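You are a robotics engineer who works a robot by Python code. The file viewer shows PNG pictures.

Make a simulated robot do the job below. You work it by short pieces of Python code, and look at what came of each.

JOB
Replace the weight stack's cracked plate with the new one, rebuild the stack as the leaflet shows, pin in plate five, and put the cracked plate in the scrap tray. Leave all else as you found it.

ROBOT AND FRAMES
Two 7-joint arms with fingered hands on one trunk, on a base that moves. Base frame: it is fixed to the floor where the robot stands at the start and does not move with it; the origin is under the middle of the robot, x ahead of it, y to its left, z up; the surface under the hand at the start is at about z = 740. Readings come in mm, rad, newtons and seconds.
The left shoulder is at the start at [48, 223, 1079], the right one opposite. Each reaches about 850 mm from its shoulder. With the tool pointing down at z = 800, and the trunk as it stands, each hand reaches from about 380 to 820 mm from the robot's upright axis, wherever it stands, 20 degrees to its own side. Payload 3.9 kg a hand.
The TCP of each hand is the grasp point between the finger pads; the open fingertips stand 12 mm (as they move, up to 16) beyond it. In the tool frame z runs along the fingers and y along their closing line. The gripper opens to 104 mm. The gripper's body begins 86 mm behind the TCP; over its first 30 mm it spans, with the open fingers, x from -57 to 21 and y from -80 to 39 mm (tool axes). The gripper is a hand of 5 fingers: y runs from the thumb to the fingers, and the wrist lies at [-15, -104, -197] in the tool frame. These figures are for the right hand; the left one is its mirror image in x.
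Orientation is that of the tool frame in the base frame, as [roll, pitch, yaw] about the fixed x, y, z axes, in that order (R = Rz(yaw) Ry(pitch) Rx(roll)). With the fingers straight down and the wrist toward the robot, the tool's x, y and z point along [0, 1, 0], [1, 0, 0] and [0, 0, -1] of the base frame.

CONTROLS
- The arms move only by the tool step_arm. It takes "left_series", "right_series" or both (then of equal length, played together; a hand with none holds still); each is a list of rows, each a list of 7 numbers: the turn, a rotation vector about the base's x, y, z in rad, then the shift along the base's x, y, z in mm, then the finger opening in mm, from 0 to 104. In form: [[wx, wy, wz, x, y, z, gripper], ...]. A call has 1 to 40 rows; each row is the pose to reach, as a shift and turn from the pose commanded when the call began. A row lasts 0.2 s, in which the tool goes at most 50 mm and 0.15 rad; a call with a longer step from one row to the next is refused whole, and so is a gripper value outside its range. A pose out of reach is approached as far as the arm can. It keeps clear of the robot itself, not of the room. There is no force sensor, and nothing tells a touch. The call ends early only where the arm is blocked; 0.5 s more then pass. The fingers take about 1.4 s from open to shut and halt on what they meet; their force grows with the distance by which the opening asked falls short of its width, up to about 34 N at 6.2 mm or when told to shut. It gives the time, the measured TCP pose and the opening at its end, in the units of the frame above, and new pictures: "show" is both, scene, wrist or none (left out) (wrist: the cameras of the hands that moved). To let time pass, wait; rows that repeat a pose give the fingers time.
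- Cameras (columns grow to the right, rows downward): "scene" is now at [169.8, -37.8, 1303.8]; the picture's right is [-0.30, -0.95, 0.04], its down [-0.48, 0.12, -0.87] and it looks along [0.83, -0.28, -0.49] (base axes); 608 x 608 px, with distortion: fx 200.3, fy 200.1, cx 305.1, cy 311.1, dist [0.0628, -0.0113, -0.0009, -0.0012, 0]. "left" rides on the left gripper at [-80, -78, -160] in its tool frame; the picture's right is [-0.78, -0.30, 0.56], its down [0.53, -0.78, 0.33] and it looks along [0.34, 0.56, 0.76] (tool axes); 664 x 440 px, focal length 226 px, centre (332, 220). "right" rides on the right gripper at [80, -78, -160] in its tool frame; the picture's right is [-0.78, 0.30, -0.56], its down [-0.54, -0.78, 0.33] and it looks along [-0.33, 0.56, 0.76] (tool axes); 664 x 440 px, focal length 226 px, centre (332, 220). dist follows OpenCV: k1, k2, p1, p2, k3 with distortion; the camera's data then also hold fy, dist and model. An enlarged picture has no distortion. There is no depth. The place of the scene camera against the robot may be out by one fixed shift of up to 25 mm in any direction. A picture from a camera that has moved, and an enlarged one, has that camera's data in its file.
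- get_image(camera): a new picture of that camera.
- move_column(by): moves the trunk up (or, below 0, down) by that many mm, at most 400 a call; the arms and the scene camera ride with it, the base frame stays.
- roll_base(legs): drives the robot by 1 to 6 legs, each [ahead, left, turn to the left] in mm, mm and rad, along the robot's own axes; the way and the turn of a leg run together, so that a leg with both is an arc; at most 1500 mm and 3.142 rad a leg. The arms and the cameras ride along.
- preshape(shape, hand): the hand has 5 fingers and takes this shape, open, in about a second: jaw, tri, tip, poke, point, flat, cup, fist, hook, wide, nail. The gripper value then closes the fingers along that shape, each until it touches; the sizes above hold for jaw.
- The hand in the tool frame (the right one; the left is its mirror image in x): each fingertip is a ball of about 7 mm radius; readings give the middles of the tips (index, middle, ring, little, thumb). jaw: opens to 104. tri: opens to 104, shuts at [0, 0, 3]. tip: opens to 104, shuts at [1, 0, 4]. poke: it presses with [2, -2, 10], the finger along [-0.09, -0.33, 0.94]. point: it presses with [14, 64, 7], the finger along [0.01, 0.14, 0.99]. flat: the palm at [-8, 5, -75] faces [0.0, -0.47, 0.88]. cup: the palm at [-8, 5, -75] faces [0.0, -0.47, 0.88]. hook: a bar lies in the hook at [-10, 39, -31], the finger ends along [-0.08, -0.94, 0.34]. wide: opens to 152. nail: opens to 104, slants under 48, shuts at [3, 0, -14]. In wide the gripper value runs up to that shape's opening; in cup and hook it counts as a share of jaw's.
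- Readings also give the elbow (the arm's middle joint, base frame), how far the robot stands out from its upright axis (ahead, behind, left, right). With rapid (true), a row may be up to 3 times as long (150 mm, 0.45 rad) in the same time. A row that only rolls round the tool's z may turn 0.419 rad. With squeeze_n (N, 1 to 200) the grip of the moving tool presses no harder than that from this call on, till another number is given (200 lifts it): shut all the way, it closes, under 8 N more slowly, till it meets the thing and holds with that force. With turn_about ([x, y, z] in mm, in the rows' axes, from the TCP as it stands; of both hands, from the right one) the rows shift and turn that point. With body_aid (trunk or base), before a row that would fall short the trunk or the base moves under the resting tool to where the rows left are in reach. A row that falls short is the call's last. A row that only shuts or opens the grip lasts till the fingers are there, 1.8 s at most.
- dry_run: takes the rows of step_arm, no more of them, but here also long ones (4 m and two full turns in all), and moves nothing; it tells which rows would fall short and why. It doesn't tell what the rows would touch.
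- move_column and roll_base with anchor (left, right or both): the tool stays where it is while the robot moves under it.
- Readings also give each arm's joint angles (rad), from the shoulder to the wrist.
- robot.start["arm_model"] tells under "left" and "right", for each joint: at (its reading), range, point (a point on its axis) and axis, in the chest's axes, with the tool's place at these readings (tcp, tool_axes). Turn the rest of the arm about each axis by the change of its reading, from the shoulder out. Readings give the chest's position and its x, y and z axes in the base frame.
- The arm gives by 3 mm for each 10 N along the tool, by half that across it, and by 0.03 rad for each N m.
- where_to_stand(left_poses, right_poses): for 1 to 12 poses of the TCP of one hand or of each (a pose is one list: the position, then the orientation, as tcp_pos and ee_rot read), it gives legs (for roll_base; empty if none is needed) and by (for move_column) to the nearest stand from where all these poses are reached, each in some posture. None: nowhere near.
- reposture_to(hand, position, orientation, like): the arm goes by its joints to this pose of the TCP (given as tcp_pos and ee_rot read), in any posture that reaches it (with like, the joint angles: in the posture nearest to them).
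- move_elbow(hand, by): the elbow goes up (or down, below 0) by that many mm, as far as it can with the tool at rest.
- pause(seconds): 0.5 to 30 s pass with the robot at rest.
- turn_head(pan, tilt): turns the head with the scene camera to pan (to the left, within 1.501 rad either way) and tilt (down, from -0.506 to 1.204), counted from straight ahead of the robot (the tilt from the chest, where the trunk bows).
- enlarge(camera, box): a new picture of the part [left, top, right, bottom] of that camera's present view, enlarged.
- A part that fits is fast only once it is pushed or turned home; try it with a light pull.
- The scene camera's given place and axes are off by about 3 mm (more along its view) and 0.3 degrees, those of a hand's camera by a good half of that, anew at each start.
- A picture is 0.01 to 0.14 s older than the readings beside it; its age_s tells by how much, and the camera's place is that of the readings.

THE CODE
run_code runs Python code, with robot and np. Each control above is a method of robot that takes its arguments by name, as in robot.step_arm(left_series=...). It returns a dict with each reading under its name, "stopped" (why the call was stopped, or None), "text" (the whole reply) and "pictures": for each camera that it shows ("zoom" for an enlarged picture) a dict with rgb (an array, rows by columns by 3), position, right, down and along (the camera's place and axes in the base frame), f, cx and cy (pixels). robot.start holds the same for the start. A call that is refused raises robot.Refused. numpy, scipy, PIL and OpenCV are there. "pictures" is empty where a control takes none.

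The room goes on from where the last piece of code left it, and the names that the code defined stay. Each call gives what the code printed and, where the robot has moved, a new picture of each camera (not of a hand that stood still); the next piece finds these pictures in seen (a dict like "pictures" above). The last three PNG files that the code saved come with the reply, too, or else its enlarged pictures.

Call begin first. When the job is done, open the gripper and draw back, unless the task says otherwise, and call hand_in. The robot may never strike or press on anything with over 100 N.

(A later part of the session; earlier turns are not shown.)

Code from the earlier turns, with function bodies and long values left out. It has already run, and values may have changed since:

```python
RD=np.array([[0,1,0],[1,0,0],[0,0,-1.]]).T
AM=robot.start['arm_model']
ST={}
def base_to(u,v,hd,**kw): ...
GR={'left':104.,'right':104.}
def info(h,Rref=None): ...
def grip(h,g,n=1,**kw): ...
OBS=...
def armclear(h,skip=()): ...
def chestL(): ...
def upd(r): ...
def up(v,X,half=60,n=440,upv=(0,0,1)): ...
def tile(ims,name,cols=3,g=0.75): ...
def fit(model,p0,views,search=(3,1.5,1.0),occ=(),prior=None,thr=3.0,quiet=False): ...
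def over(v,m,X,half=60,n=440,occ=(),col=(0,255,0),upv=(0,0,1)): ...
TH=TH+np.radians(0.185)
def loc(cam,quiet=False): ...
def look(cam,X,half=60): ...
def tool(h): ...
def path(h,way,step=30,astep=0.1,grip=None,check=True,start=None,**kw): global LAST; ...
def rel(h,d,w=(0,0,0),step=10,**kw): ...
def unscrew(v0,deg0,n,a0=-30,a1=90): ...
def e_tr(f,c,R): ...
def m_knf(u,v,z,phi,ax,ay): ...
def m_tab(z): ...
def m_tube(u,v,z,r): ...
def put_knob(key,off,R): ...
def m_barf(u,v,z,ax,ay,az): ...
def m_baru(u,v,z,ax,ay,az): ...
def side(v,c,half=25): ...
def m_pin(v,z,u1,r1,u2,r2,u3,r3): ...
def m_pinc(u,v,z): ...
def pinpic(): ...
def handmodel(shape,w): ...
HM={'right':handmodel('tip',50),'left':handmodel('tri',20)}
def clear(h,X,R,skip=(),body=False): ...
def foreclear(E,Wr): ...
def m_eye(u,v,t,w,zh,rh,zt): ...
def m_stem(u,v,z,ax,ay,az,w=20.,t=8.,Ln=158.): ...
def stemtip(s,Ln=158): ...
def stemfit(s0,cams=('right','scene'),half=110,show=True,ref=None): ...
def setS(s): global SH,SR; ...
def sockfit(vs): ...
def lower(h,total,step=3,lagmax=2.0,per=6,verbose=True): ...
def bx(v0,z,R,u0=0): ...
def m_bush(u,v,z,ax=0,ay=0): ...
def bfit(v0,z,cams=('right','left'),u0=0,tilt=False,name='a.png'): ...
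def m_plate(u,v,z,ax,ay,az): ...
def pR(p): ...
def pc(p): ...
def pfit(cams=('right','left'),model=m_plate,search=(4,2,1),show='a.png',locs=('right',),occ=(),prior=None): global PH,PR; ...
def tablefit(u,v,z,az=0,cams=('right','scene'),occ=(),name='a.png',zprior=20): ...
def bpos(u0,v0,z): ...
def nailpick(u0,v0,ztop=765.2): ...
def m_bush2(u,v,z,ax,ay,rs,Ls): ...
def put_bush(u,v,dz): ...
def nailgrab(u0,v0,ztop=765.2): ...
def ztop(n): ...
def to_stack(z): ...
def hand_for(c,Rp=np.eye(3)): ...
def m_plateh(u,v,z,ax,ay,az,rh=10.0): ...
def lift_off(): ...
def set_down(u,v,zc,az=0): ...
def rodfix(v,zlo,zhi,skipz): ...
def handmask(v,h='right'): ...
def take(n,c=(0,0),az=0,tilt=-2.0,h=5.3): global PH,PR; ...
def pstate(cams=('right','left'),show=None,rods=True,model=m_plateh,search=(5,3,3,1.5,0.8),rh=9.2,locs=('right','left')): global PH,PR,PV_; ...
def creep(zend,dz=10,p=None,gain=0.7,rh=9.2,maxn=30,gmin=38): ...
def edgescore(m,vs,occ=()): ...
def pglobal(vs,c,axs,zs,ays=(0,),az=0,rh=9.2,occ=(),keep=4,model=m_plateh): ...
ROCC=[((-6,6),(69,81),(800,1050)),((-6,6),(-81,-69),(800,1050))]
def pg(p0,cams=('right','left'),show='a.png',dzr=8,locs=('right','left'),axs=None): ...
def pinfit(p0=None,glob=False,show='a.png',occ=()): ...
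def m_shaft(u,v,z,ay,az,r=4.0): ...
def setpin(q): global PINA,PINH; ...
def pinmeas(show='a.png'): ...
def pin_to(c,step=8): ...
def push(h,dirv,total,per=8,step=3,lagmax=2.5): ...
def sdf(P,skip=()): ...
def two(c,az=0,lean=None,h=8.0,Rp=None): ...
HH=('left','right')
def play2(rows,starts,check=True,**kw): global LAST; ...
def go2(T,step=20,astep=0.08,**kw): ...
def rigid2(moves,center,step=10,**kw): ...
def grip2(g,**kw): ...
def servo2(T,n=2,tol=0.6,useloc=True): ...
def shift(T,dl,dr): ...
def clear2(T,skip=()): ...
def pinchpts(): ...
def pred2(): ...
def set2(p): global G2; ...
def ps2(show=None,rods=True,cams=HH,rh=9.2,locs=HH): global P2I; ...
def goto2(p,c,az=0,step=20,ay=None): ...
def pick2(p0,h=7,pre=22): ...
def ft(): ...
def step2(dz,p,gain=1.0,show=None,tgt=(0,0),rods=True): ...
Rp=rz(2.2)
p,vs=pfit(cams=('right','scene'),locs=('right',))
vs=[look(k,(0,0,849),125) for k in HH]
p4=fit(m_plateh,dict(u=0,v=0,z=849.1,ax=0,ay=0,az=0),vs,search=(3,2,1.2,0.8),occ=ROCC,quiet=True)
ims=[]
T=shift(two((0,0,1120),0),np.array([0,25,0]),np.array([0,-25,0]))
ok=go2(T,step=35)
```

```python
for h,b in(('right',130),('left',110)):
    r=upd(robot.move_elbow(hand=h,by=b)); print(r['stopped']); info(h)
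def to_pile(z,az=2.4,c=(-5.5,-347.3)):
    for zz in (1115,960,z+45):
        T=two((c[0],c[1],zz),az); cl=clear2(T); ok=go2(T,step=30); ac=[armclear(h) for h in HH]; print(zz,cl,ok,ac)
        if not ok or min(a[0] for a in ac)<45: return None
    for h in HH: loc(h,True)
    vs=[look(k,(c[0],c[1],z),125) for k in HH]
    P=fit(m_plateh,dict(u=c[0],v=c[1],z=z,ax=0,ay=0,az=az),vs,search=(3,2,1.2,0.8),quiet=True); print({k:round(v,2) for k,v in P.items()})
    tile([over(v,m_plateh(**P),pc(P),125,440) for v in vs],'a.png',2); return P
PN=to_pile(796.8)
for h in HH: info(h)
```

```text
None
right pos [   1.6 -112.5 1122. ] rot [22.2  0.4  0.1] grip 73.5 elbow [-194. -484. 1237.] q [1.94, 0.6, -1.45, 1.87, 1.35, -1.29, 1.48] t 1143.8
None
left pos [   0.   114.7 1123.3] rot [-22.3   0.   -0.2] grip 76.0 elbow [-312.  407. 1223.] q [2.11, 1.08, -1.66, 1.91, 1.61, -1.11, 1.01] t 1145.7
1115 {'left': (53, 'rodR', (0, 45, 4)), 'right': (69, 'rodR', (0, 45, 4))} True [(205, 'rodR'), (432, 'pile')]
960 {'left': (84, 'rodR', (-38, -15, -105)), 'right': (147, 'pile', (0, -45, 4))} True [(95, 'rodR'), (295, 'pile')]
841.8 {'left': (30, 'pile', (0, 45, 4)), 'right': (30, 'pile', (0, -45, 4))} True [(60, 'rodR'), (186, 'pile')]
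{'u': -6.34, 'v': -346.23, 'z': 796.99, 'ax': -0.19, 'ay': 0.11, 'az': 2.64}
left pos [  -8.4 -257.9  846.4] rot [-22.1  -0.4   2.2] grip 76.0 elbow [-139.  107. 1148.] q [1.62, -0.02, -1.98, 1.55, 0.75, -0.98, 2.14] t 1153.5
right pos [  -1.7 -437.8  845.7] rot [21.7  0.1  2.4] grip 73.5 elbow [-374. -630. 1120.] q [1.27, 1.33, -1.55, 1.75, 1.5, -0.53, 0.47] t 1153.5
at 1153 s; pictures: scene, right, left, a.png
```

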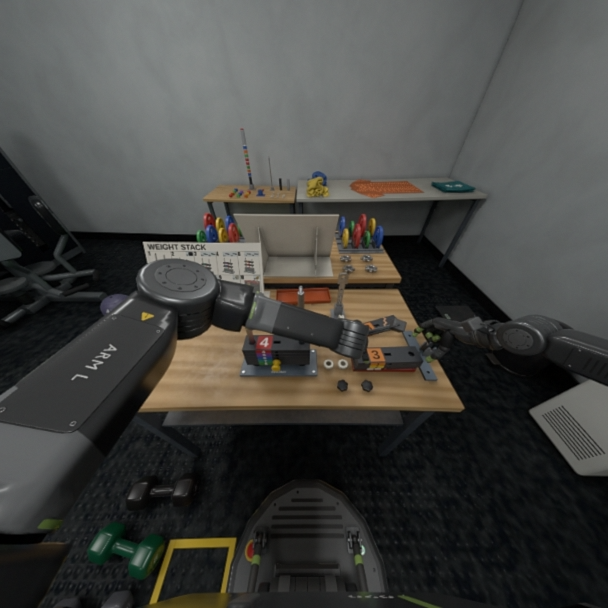

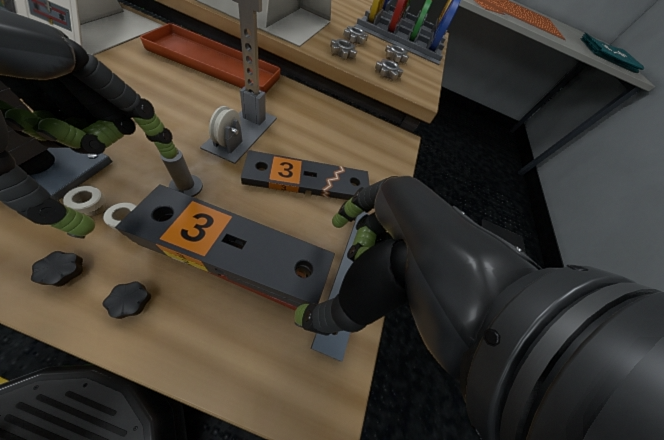

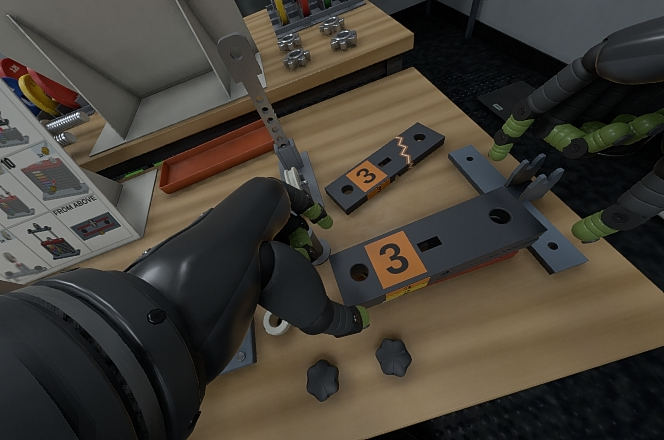

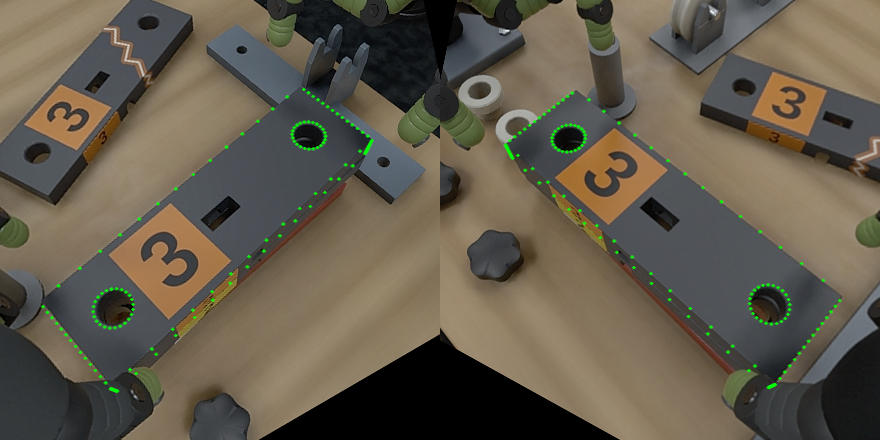

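```python
if pick2(PN,h=7.5,pre=20):
    print([armclear(h) for h in HH])
    print(grip2(0,squeeze_n=28))
    for h in HH: loc(h,True)
    set2(PN); p=ps2(rods=False); ft()
    ok=rigid2([((0,0,15),(0,0,0))],pc(p),step=5); p=ps2(show='a.png',rods=False); ft()
```

```text
servo2 {'left': array([-0.6,  0. ,  0.7]), 'right': array([ 0.6,  0.1, -1. ])} {'left': array([-0. ,  0.2,  0.2]), 'right': array([ 0.1,  0.1, -0.2])}
servo2 {'left': array([-0.1, -0.3,  0.2]), 'right': array([ 0.5, -1. , -0.5])} {'left': array([-0.2,  0.1,  0.1]), 'right': array([-0.3, -0.3, -0.2])}
[(63, 'rodR'), (145, 'pile')]
(None, 45.5, 46.4)
t1159 [  -6.5 -347.9  796.8] [ 0.3 -0.1  2.7] score 5141 dev 1.3 pinch [-0.9 87.6  1.2] [  0.4 -89.3  -0.7] 45.5 46.4
   tips [[[1.7, 33.9, 4.3], [2.7, -32.5, 3.3]], [[0.8, 33.9, 4.1], [-0.4, -31.6, 3.8]]]
t1161 [  -5.2 -346.1  810.7] [-0.6 -0.   2.6] score 5819 dev 0.9 pinch [-1.3 87.8  2.5] [  0.1 -89.4  -0.2] 45.4 45.0
   tips [[[1.2, 33.8, 4.3], [2.1, -32.2, 3.8]], [[0.1, 33.4, 3.7], [-0.4, -31.6, 3.8]]]
at 1161 s; pictures: scene, right, left, a.png
```

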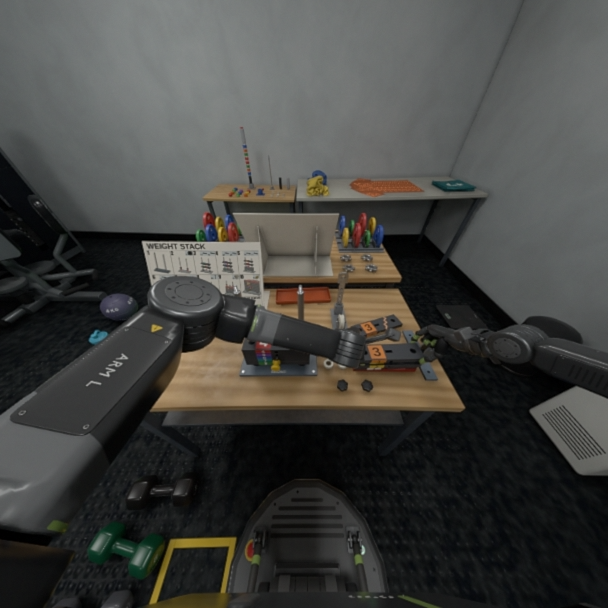

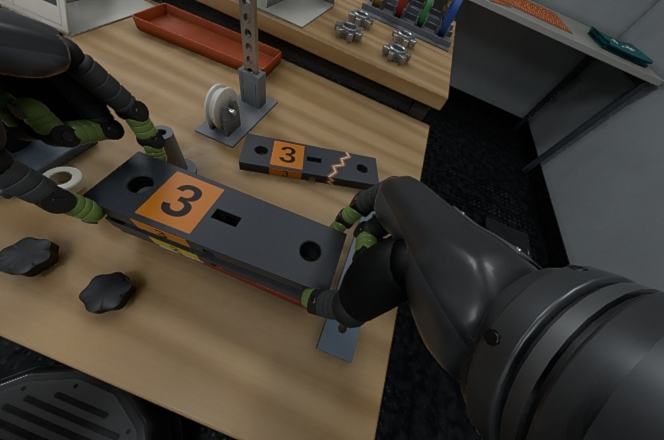

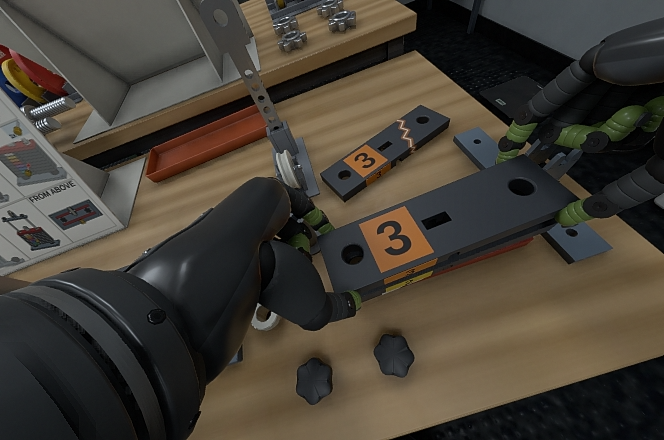

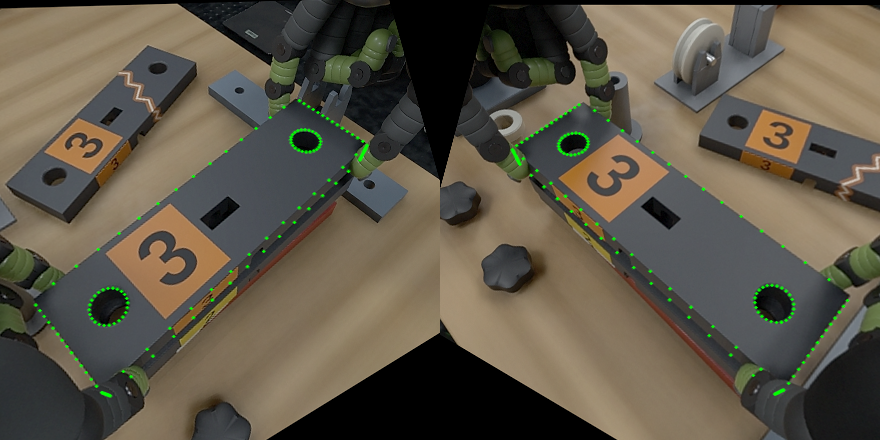

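```python
OBS['pile']=((-38,32),(-448,-242),(740,789))
def held(): return min(ST['left_grip_width'],ST['right_grip_width'])>38 and max(P2I['h'])<5 and P2I['score']>3500
def to_rods(p):
    ok=goto2(p,(-6,-347,900),0,step=18); p=ps2(rods=False)
    if not(ok and held()): return p,False
    ok=goto2(p,(-6,-340,1108),0,step=22); p=ps2(rods=False)
    if not(ok and held()): return p,False
    ok=goto2(p,(0,0,1108),0,step=25); p=ps2(rods=False)
    if not(ok and held()): return p,False
    ok=goto2(p,(0,0,1082),0,step=10,ay=0); p=ps2(show='a.png')
    return p,ok and held()
p,good=to_rods(p); print(good)
```

```text
t1162 [  -6.7 -348.   898.3] [-0.   0.3  0.5] score 5690 dev 0.5 pinch [-1.2 89.   2. ] [ -0.5 -89.7   0.9] 45.3 44.9
t1165 [  -6.5 -339.9 1108.4] [ 0.4  0.6 -0.5] score 5843 dev 0.5 pinch [-0.8 89.5  1.6] [  0.2 -89.7   1.5] 45.1 44.9
t1169 [   0.7    2.7 1107.3] [ 0.   0.2 -0. ] score 5920 dev 0.4 pinch [-1.  88.8  2.6] [ -0.3 -89.4   1.1] 45.0 44.6
t1171 [  -0.6   -2.4 1083.7] [-0.5 -0.1  0.3] score 5965 dev 0.5 pinch [-1.1 88.3  2.6] [ -0.2 -89.9   0.1] 45.0 44.6
True
at 1171 s; pictures: scene, right, left, a.png
```

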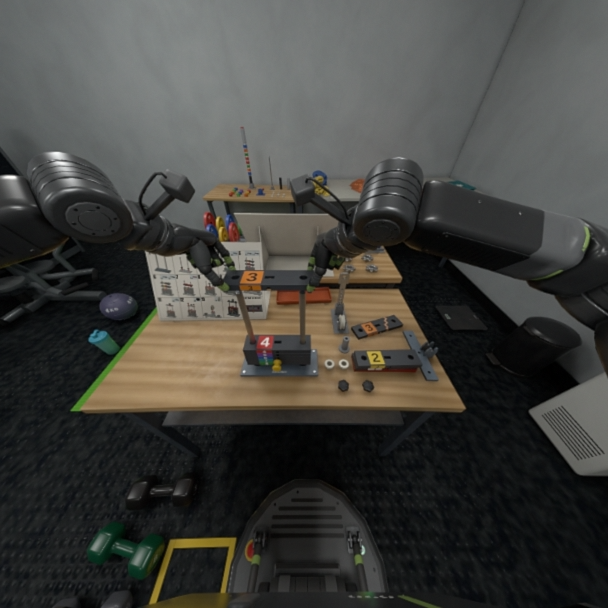

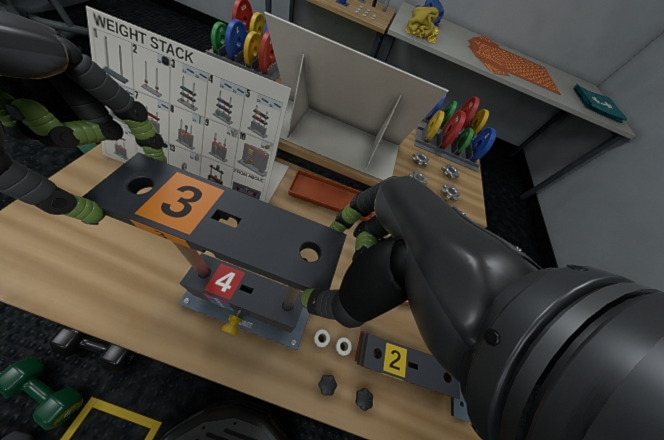

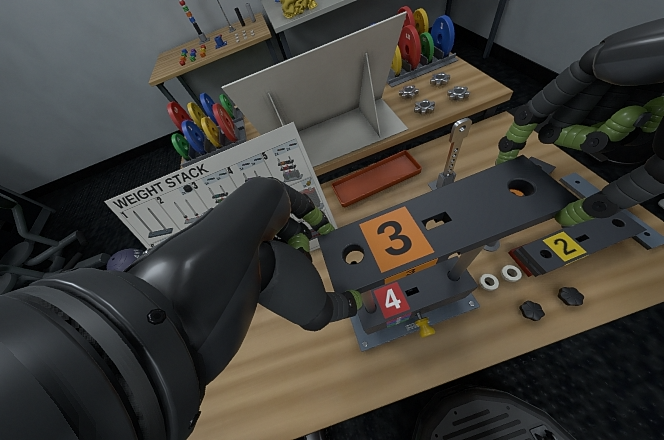

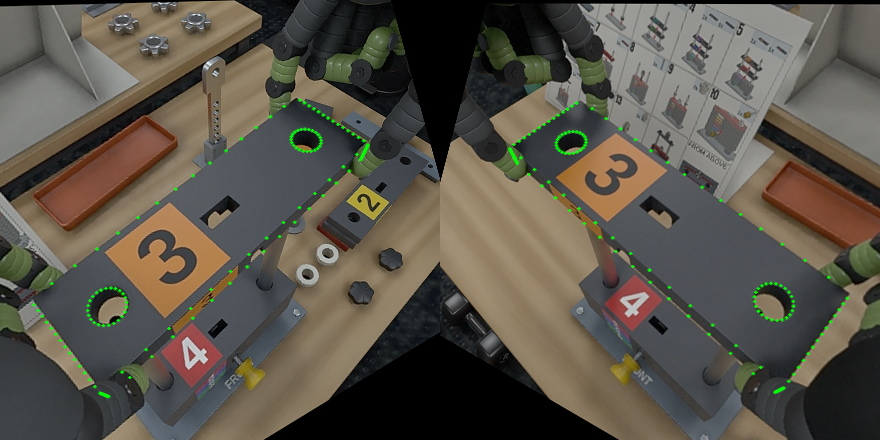

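```python
def onto(p):
    p,good=step2(-20+(1083-p['z']),p)
    for i in range(3):
        if max(abs(p['u']),abs(p['v']))<0.7 and abs(p['az'])<0.4 and abs(p['ax'])<0.4: break
        goto2(p,(0,0,1062),0,step=3); p=ps2()
    if not held(): return p,False
    p,good=step2(1050-p['z'],p,show='a.png')
    return p,good
p=ps2(); p,good=onto(p); print(good)
```

```text
t1171 [  -0.6   -2.7 1083.2] [-0.4 -0.3  0.3] score 5912 dev 0.5 pinch [-1.2 88.7  2.9] [ -0.1 -89.6   0.7] 45.0 44.6
t1172 [  -0.6    0.6 1062.4] [ 0.1 -0.2 -0.3] score 6002 dev 0.3 pinch [-1.1 88.5  3.3] [ -0.1 -90.    0.8] 45.0 44.6
t1173 [  -0.1    0.5 1050.2] [ 0.4 -0.1 -0.2] score 5835 dev 0.3 pinch [-0.9 88.8  2.8] [ -0.1 -89.7   0.8] 45.0 44.6
True
at 1173 s; pictures: scene, right, left, a.png
```

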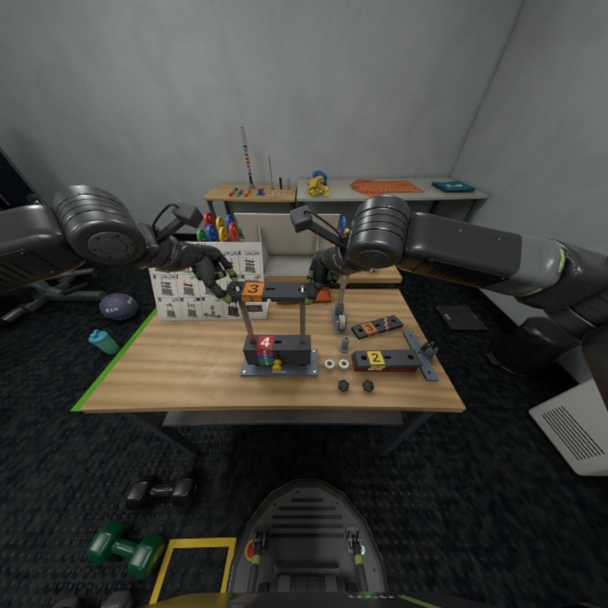

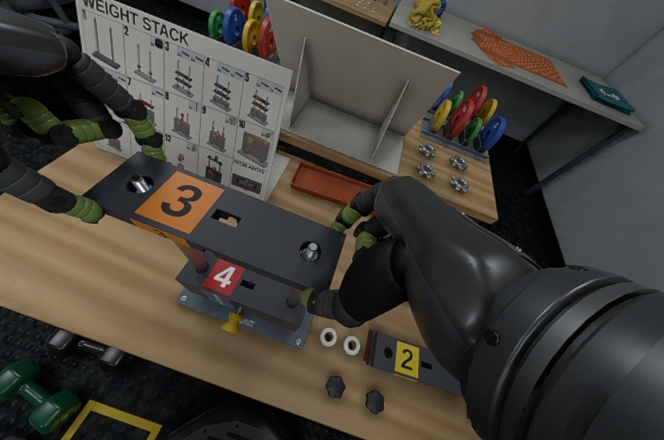

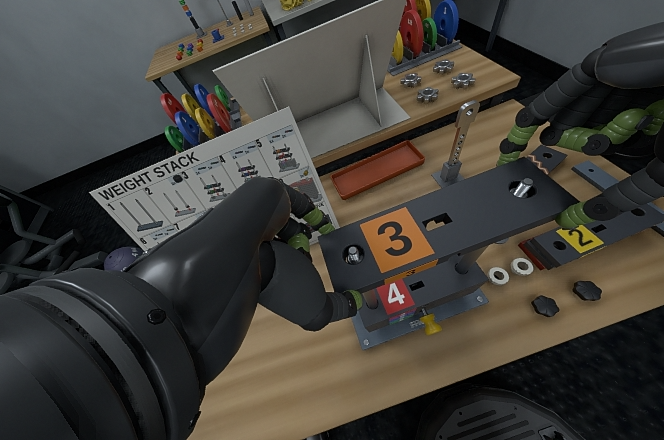

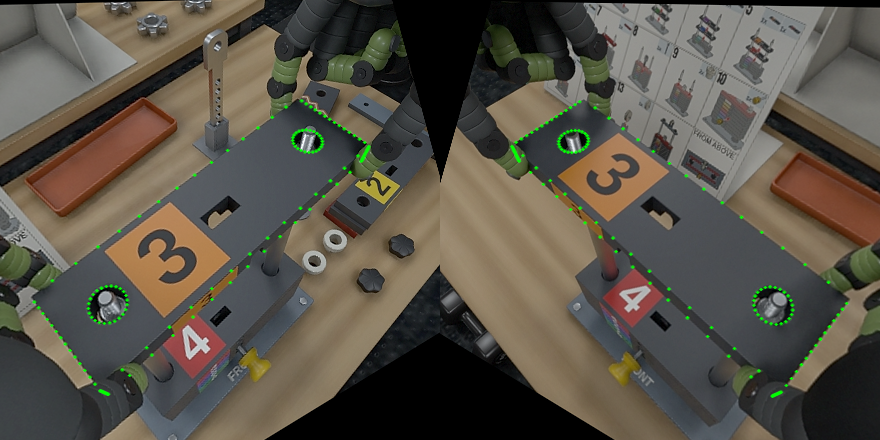

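```python
def down_rods(p,zc):
    good=True
    while p['z']>zc+6 and good:
        p,good=step2(-min(25,p['z']-(zc+3.5)),p,gain=0.8,show='a.png')
    return p,good
p,good=down_rods(p,865.1); print(good)
```

```text
t1174 [   0.1   -0.2 1025.3] [ 0.4 -0.2 -0.4] score 4885 dev 0.3 pinch [-0.9 88.5  2.7] [ -0.2 -89.9   0.7] 44.4 44.3
t1176 [  0.2  -0.5 999.3] [-0.3  0.   0.1] score 4458 dev 0.4 pinch [-1.  88.6  3.3] [ -0.1 -89.8   0.8] 44.4 44.6
t1177 [  0.4  -0.1 975.1] [-0.4 -0.   0.2] score 4514 dev 0.3 pinch [-1.1 88.7  3.2] [  0.2 -89.3   1.4] 44.4 44.7
t1178 [  0.1  -0.3 949.9] [-0.2  0.1  0.4] score 4387 dev 0.1 pinch [-1.2 89.1  3.3] [  0.2 -89.8   1.3] 44.4 44.7
t1180 [  0.5  -0.3 924.5] [0.3 0.2 0.1] score 4446 dev 0.4 pinch [-1.1 88.4  3.2] [  0.2 -88.8   2.2] 44.3 44.3
t1181 [ -0.2   0.7 900. ] [0.  0.2 0.2] score 4354 dev 1.2 pinch [-0.9 88.1  3.5] [ -0.3 -90.8   1.6] 44.3 45.2
t1183 [ -0.    0.5 874. ] [-0.2  0.2 -0.1] score 4512 dev 0.1 pinch [-0.6 88.   3.6] [ -0.3 -90.8   1.4] 44.2 45.2
t1184 [ -0.1  -0.5 868.9] [ 0.5 -0.3 -0.6] score 4380 dev 1.0 pinch [-0.8 90.   3.2] [  0.1 -90.8   1.2] 45.5 45.4
True
at 1184 s; pictures: scene, right, left, a.png
```

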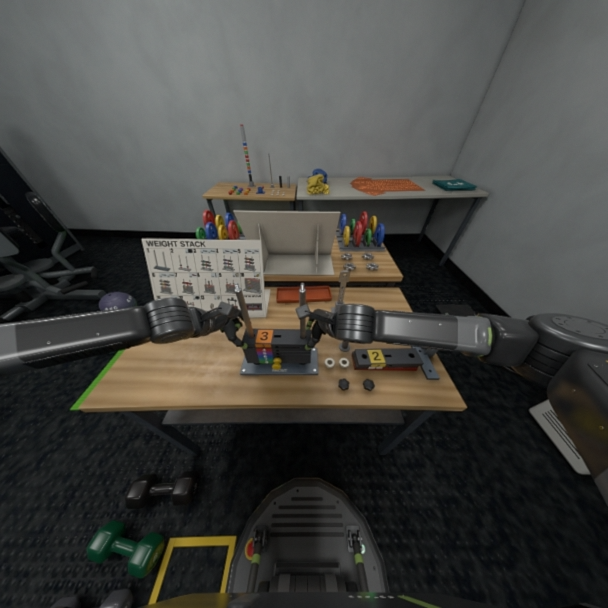

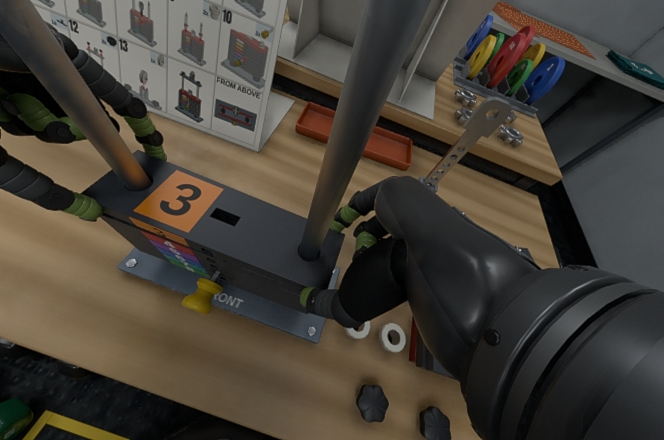

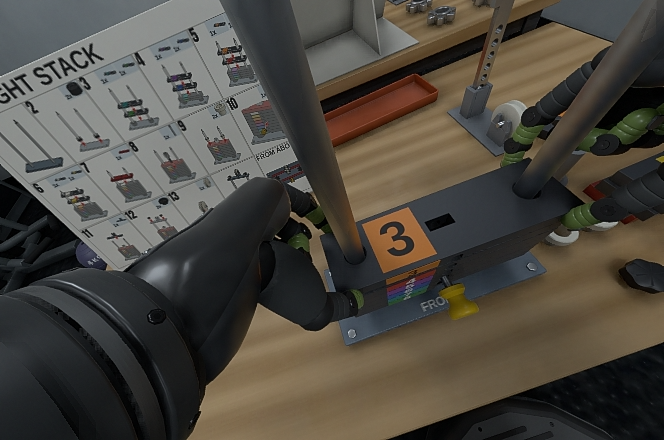

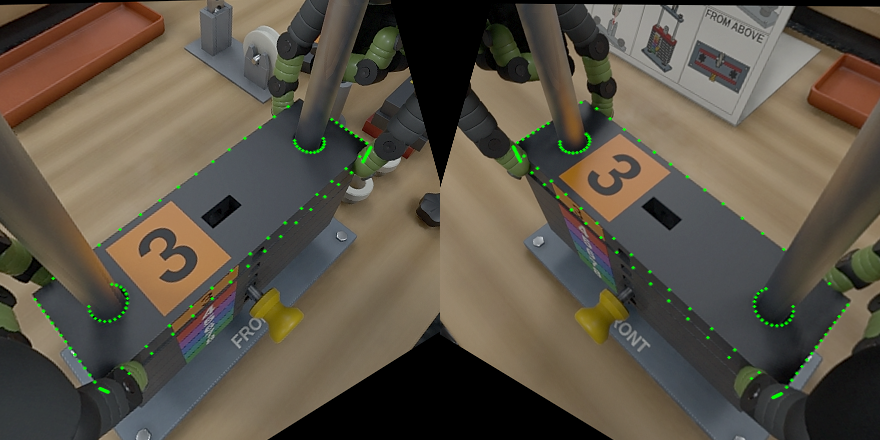

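```python
def p0of(u,v,z,az=0): return dict(u=u,v=v,z=z,ax=0,ay=0,az=az)
def onstack(zc,name='a.png',rh=9.2):
    for h in HH: loc(h,True)
    vs=[look(k,(0,0,zc),125) for k in HH]
    for v in vs: rodfix(v,zc+12,min(1045,zc+110),zc)
    m=lambda **k:m_plateh(**k,rh=rh)
    P=fit(m,p0of(0,0,zc),vs,search=(3,2,1.2,0.8),occ=ROCC,quiet=True); print('on stack',{k:round(v,2) for k,v in P.items()})
    tile([over(v,m(**P),(0,0,zc),125,440,ROCC) for v in vs],name,2); return P
def seat(p,zc,tol=0.3,n=10,tgt=(0,0)):
    for i in range(n):
        e=np.array([tgt[0]-p['u'],tgt[1]-p['v'],0])
        if np.abs(e).max()<tol and abs(p['az'])<0.35 and p['z']<zc+0.7 and abs(p['ax'])<0.4: return p,True
        dz=zc+0.2-p['z']
        if p['z']<zc+0.25 and np.abs(e).max()>=tol: dz=0.6
        rigid2([(e*0.9+[0,0,dz],(-p['ax']*0.8,0,-p['az']*0.8))],pc(p),step=2); p=ps2()
        if not held(): break
    return p,False
p,good=seat(p,865.1); print(good)
```

```text
t1184 [  0.7  -0.6 865.3] [ 0.2 -0.1  0.1] score 4223 dev 0.2 pinch [-0.9 90.   3. ] [ -0.2 -90.6   1.8] 45.8 45.4
t1185 [  0.4  -0.  865.7] [ 0.3 -0.1 -0.1] score 4282 dev 0.1 pinch [-1.  89.8  3.1] [ -0.2 -90.7   1.6] 45.8 45.3
t1185 [  0.1  -0.  865.3] [-0.2 -0.1 -0. ] score 4344 dev 0.3 pinch [-0.9 90.3  2.9] [ -0.2 -90.6   1.7] 46.0 45.3
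True
at 1185 s; pictures: scene, left, 5354_zoom.png, 5358_zoom.png, 5360_zoom.png
```

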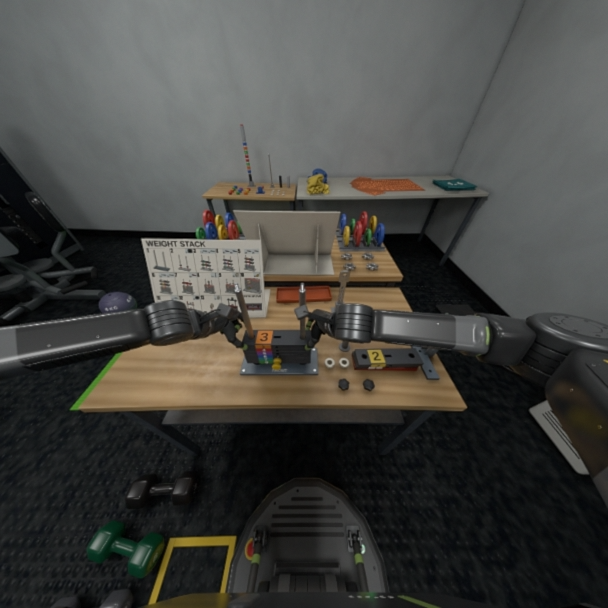

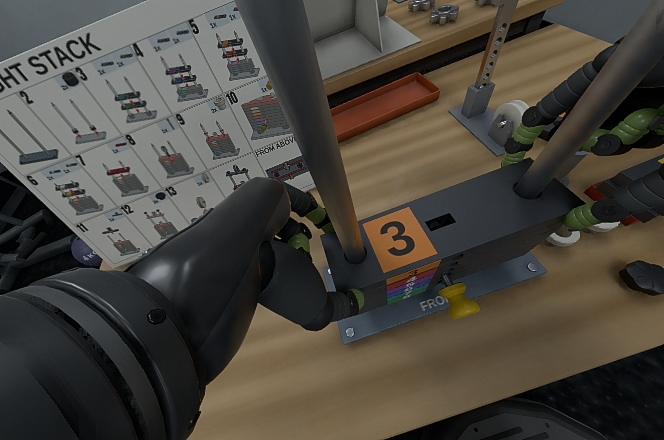

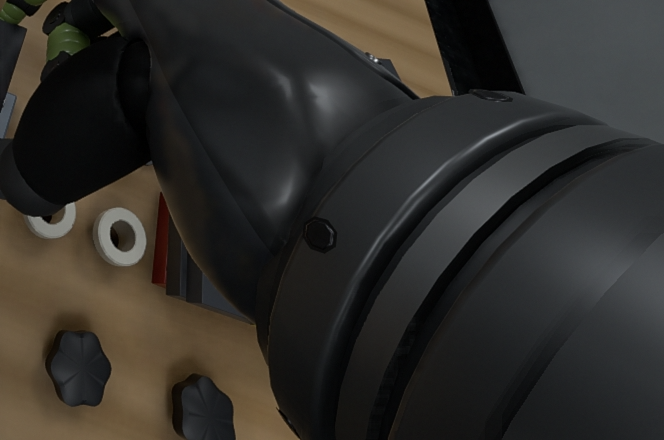

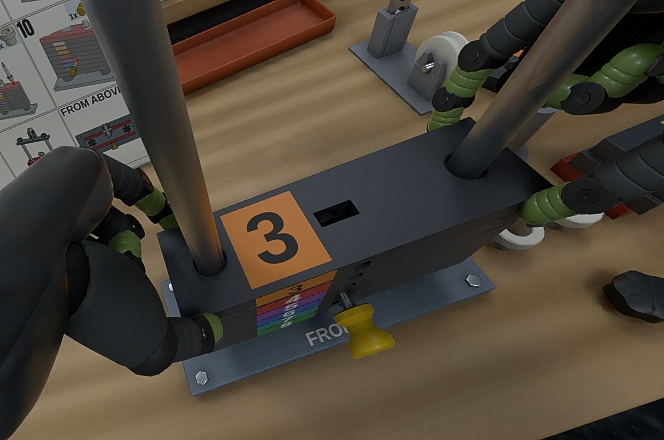

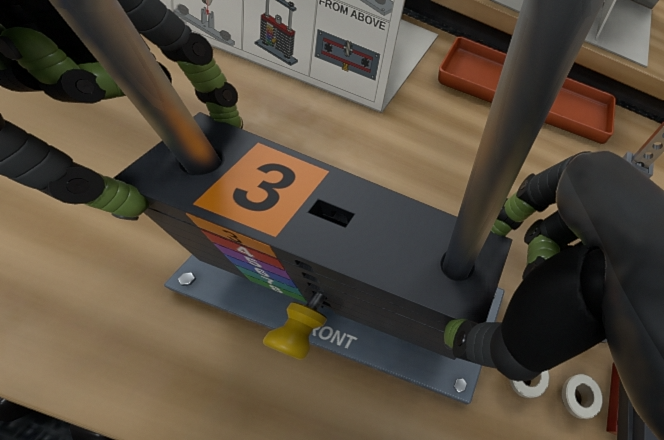

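```python
print(grip2(76))
P=onstack(865.1)
```

```text
(None, 76.8, 75.1)
on stack {'u': 0.05, 'v': -0.36, 'z': 864.85, 'ax': -0.09, 'ay': -0.25, 'az': -0.11}
at 1187 s; pictures: scene, right, left, a.png
```

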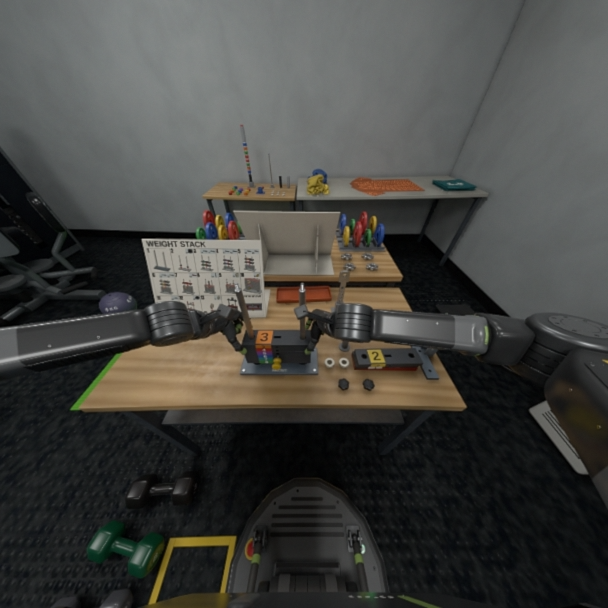

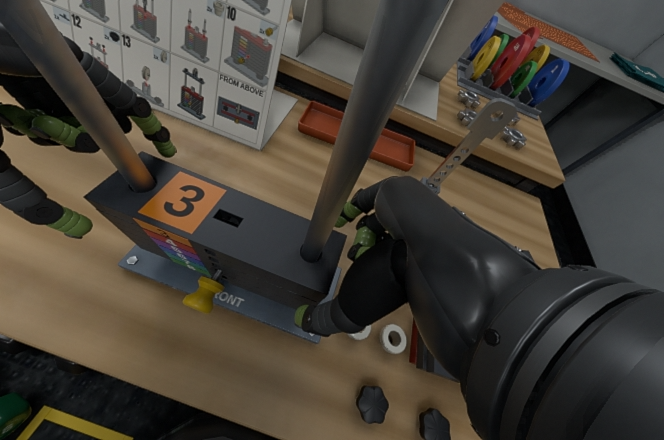

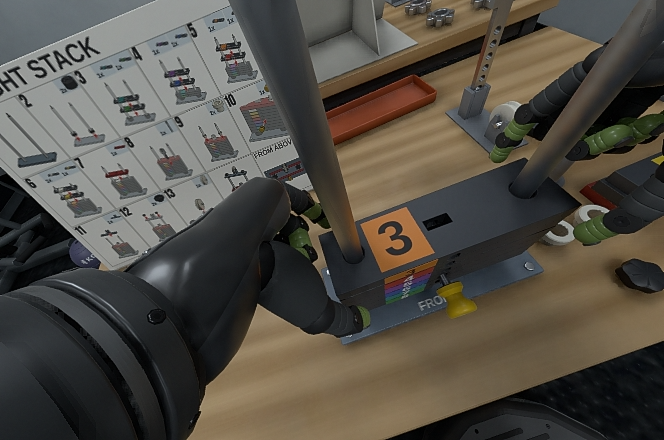

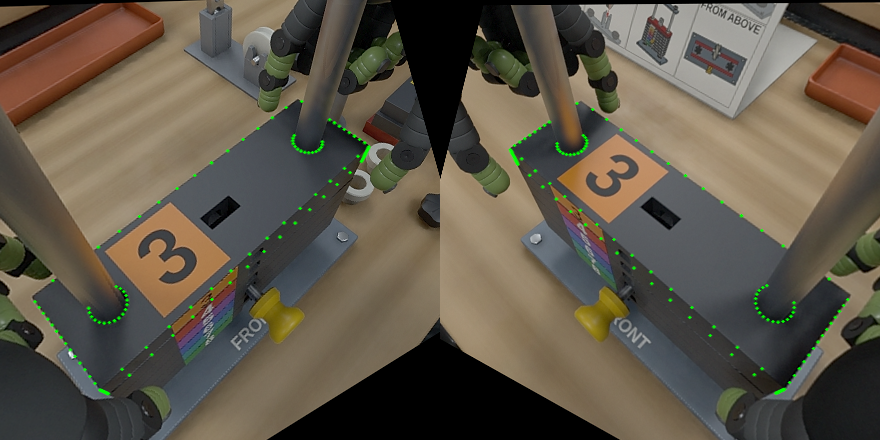

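```python
def leave(zc):
    T0=two((0,0,zc),0)
    ok=go2(shift(T0,np.array([0,0,25]),np.array([0,0,25])),step=12)
    ok=ok and go2(shift(T0,np.array([0,25,50]),np.array([0,-25,50])),step=20)
    T=shift(two((0,0,1120),0),np.array([0,25,0]),np.array([0,-25,0])); print(clear2(T)); return ok and go2(T,step=35)
OBS['stack']=((-29,29),(-100,100),(740,873))
if leave(865.1):
    P2=to_pile(780.8,2.2,(-6.2,-347.5))
    print(grip2(72))
    for h in HH: HM[h]=handmodel('tip',72)
    T=two(pc(P2),P2['az'],h=7); print({h:clear(h,*T[h],skip=('pile',)) for h in HH})
```

```text
{'left': (42, 'rodL', (0, -45, 4)), 'right': (42, 'rodR', (0, 45, 4))}
1115 {'left': (53, 'rodR', (0, 45, 4)), 'right': (70, 'rodR', (0, -45, 4))} True [(200, 'rodR'), (435, 'table')]
960 {'left': (83, 'rodR', (-38, -15, -105)), 'right': (163, 'pile', (0, -45, 4))} True [(93, 'rodR'), (313, 'pile')]
825.8 {'left': (30, 'pile', (0, 45, 4)), 'right': (30, 'pile', (0, -45, 4))} True [(60, 'rodR'), (186, 'pile')]
{'u': -5.93, 'v': -347.24, 'z': 780.65, 'ax': 0.34, 'ay': 0.08, 'az': 1.96}
(None, 71.5, 73.7)
{'left': (12, 'tube', (2, 50, -22)), 'right': (9, 'forkP', (-30, 30, -42))}
at 1199 s; pictures: scene, right, left, a.png
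```

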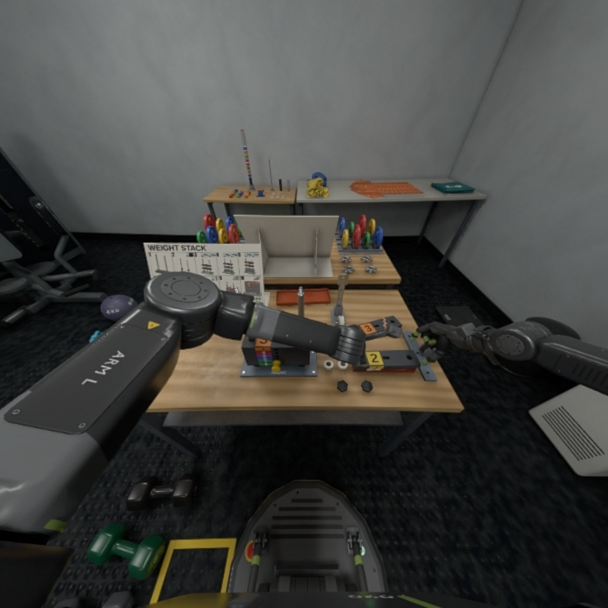

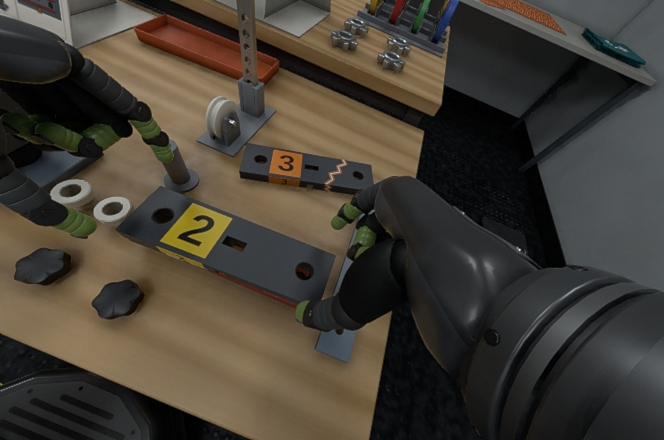

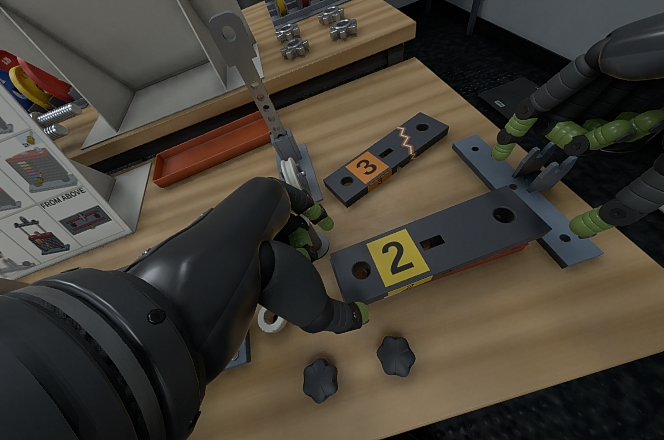

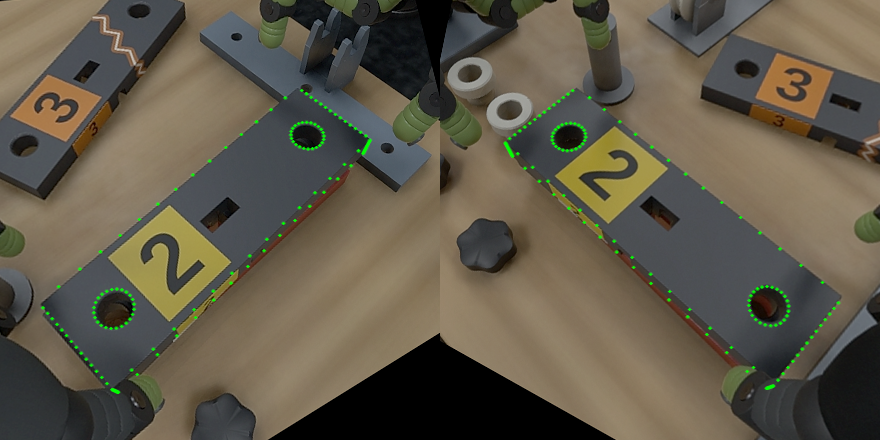

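```python
if pick2(P2,h=8,pre=20):
    print([armclear(h) for h in HH])
    print(grip2(0,squeeze_n=28))
    for h in HH: loc(h,True)
    set2(P2); p=ps2(rods=False); ft()
    ok=rigid2([((0,0,15),(0,0,0))],pc(p),step=5); p=ps2(show='a.png',rods=False); ft()
```

```text
servo2 {'left': array([ 0.7, -0.5,  1. ]), 'right': array([0.8, 0.9, 0.4])} {'left': array([ 0. ,  0.4, -0.1]), 'right': array([-0.1, -0.1, -0.2])}
servo2 {'left': array([-0. , -0.7, -2.6]), 'right': array([-0.5, -0.4, -0.7])} {'left': array([-0. , -0.1, -0.3]), 'right': array([ 0.1, -0. ,  0. ])}
[(63, 'rodR'), (146, 'pile')]
(None, 44.9, 46.3)
t1205 [  -5.4 -346.2  781. ] [-0.2 -0.1  2.3] score 6023 dev 1.1 pinch [ 0.3 87.7 -0.5] [ -0.7 -88.    0.8] 44.9 46.3
   tips [[[2.9, 33.4, 4.3], [-0.2, -33.2, 2.1]], [[-2.5, 34.3, 3.1], [-0.5, -32.6, 2.7]]]
t1207 [  -6.2 -346.1  795.7] [-0.8  0.   2.4] score 5379 dev 0.8 pinch [-0.3 87.4  0.9] [ -0.2 -89.3  -0.4] 44.2 45.9
   tips [[[0.8, 33.1, 3.6], [1.4, -32.7, 3.5]], [[-0.1, 36.4, 4.0], [0.3, -30.9, 2.5]]]
at 1207 s; pictures: scene, right, left, a.png
```

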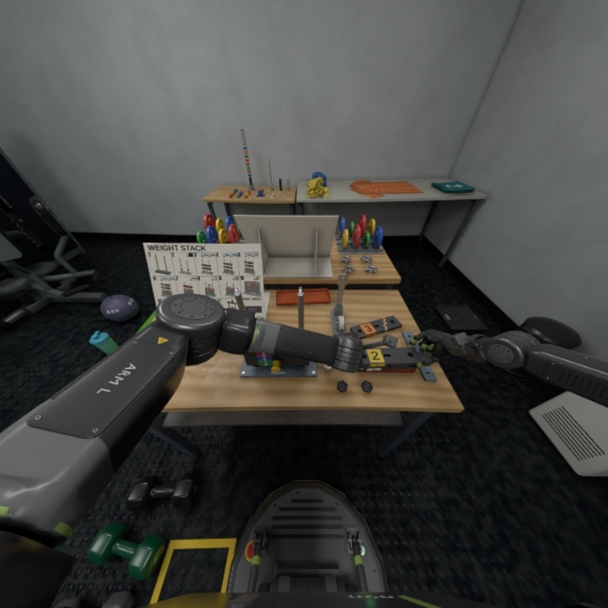

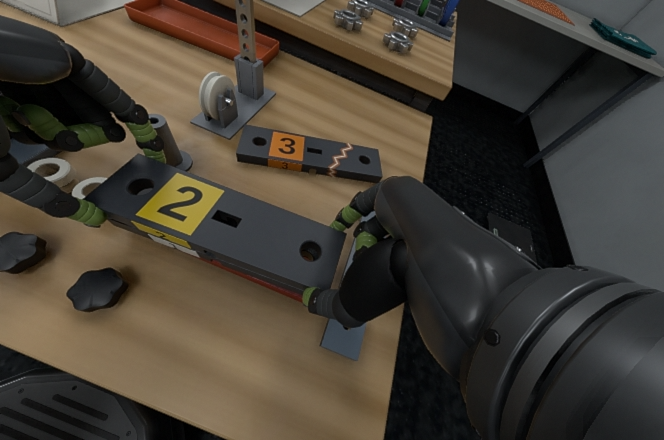

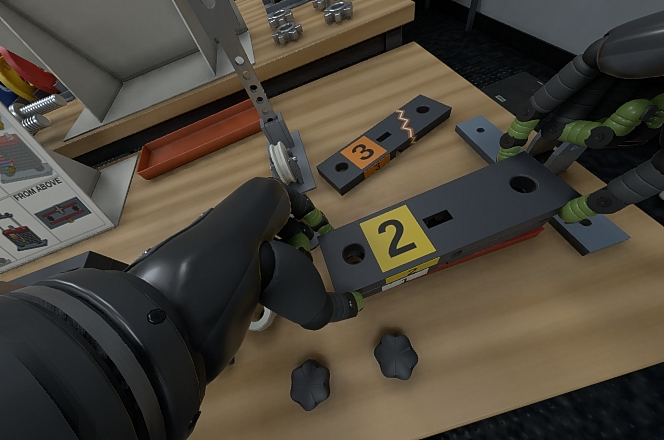

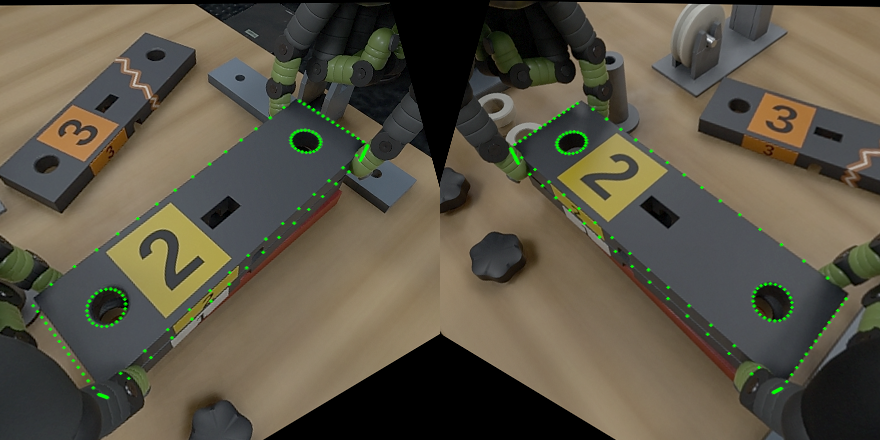

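```python
OBS['pile']=((-34,32),(-446,-242),(740,773))
p,good=to_rods(p); print(good)
if good and max(abs(p['u']),abs(p['v']))<4:
    p=ps2(); p,good=onto(p); print(good)
```

```text
t1209 [  -5.6 -348.7  898.1] [ 0.5  0.4 -0.6] score 5924 dev 2.0 pinch [-0.5 90.2  1. ] [ -0.  -88.1   1.2] 46.5 44.6
t1212 [  -7.6 -340.9 1108.9] [-0.1  0.5  0.3] score 5960 dev 1.8 pinch [ 0.3 93.4  0.5] [ -0.8 -87.7   2.2] 44.4 44.6
t1215 [   1.1    3.  1106.5] [-0.   0.4  0.1] score 5903 dev 0.5 pinch [-0.1 92.3  1.3] [ -0.9 -87.6   2.4] 44.3 44.6
t1216 [  -0.    -1.  1082.1] [ 0.6  0.2 -0.2] score 5893 dev 0.1 pinch [ 0.1 92.4  1.2] [ -0.9 -87.5   2.4] 44.3 44.7
True
t1216 [  -0.1   -0.9 1081.9] [ 0.7  0.1 -0.2] score 5814 dev 0.2 pinch [ 0.3 92.3  1.3] [ -0.8 -87.6   2.7] 44.3 44.7
t1217 [   0.4   -0.4 1062.8] [-0.2 -0.   0.1] score 5925 dev 0.3 pinch [-0.  91.7  1.3] [ -0.9 -87.8   2.2] 44.3 44.7
t1218 [   0.3    0.6 1050.3] [0.1 0.  0. ] score 5829 dev 0.2 pinch [ 0.2 91.6  1.3] [ -0.6 -87.8   2.6] 44.2 44.3
True
at 1218 s; pictures: scene, right, left, a.png
```

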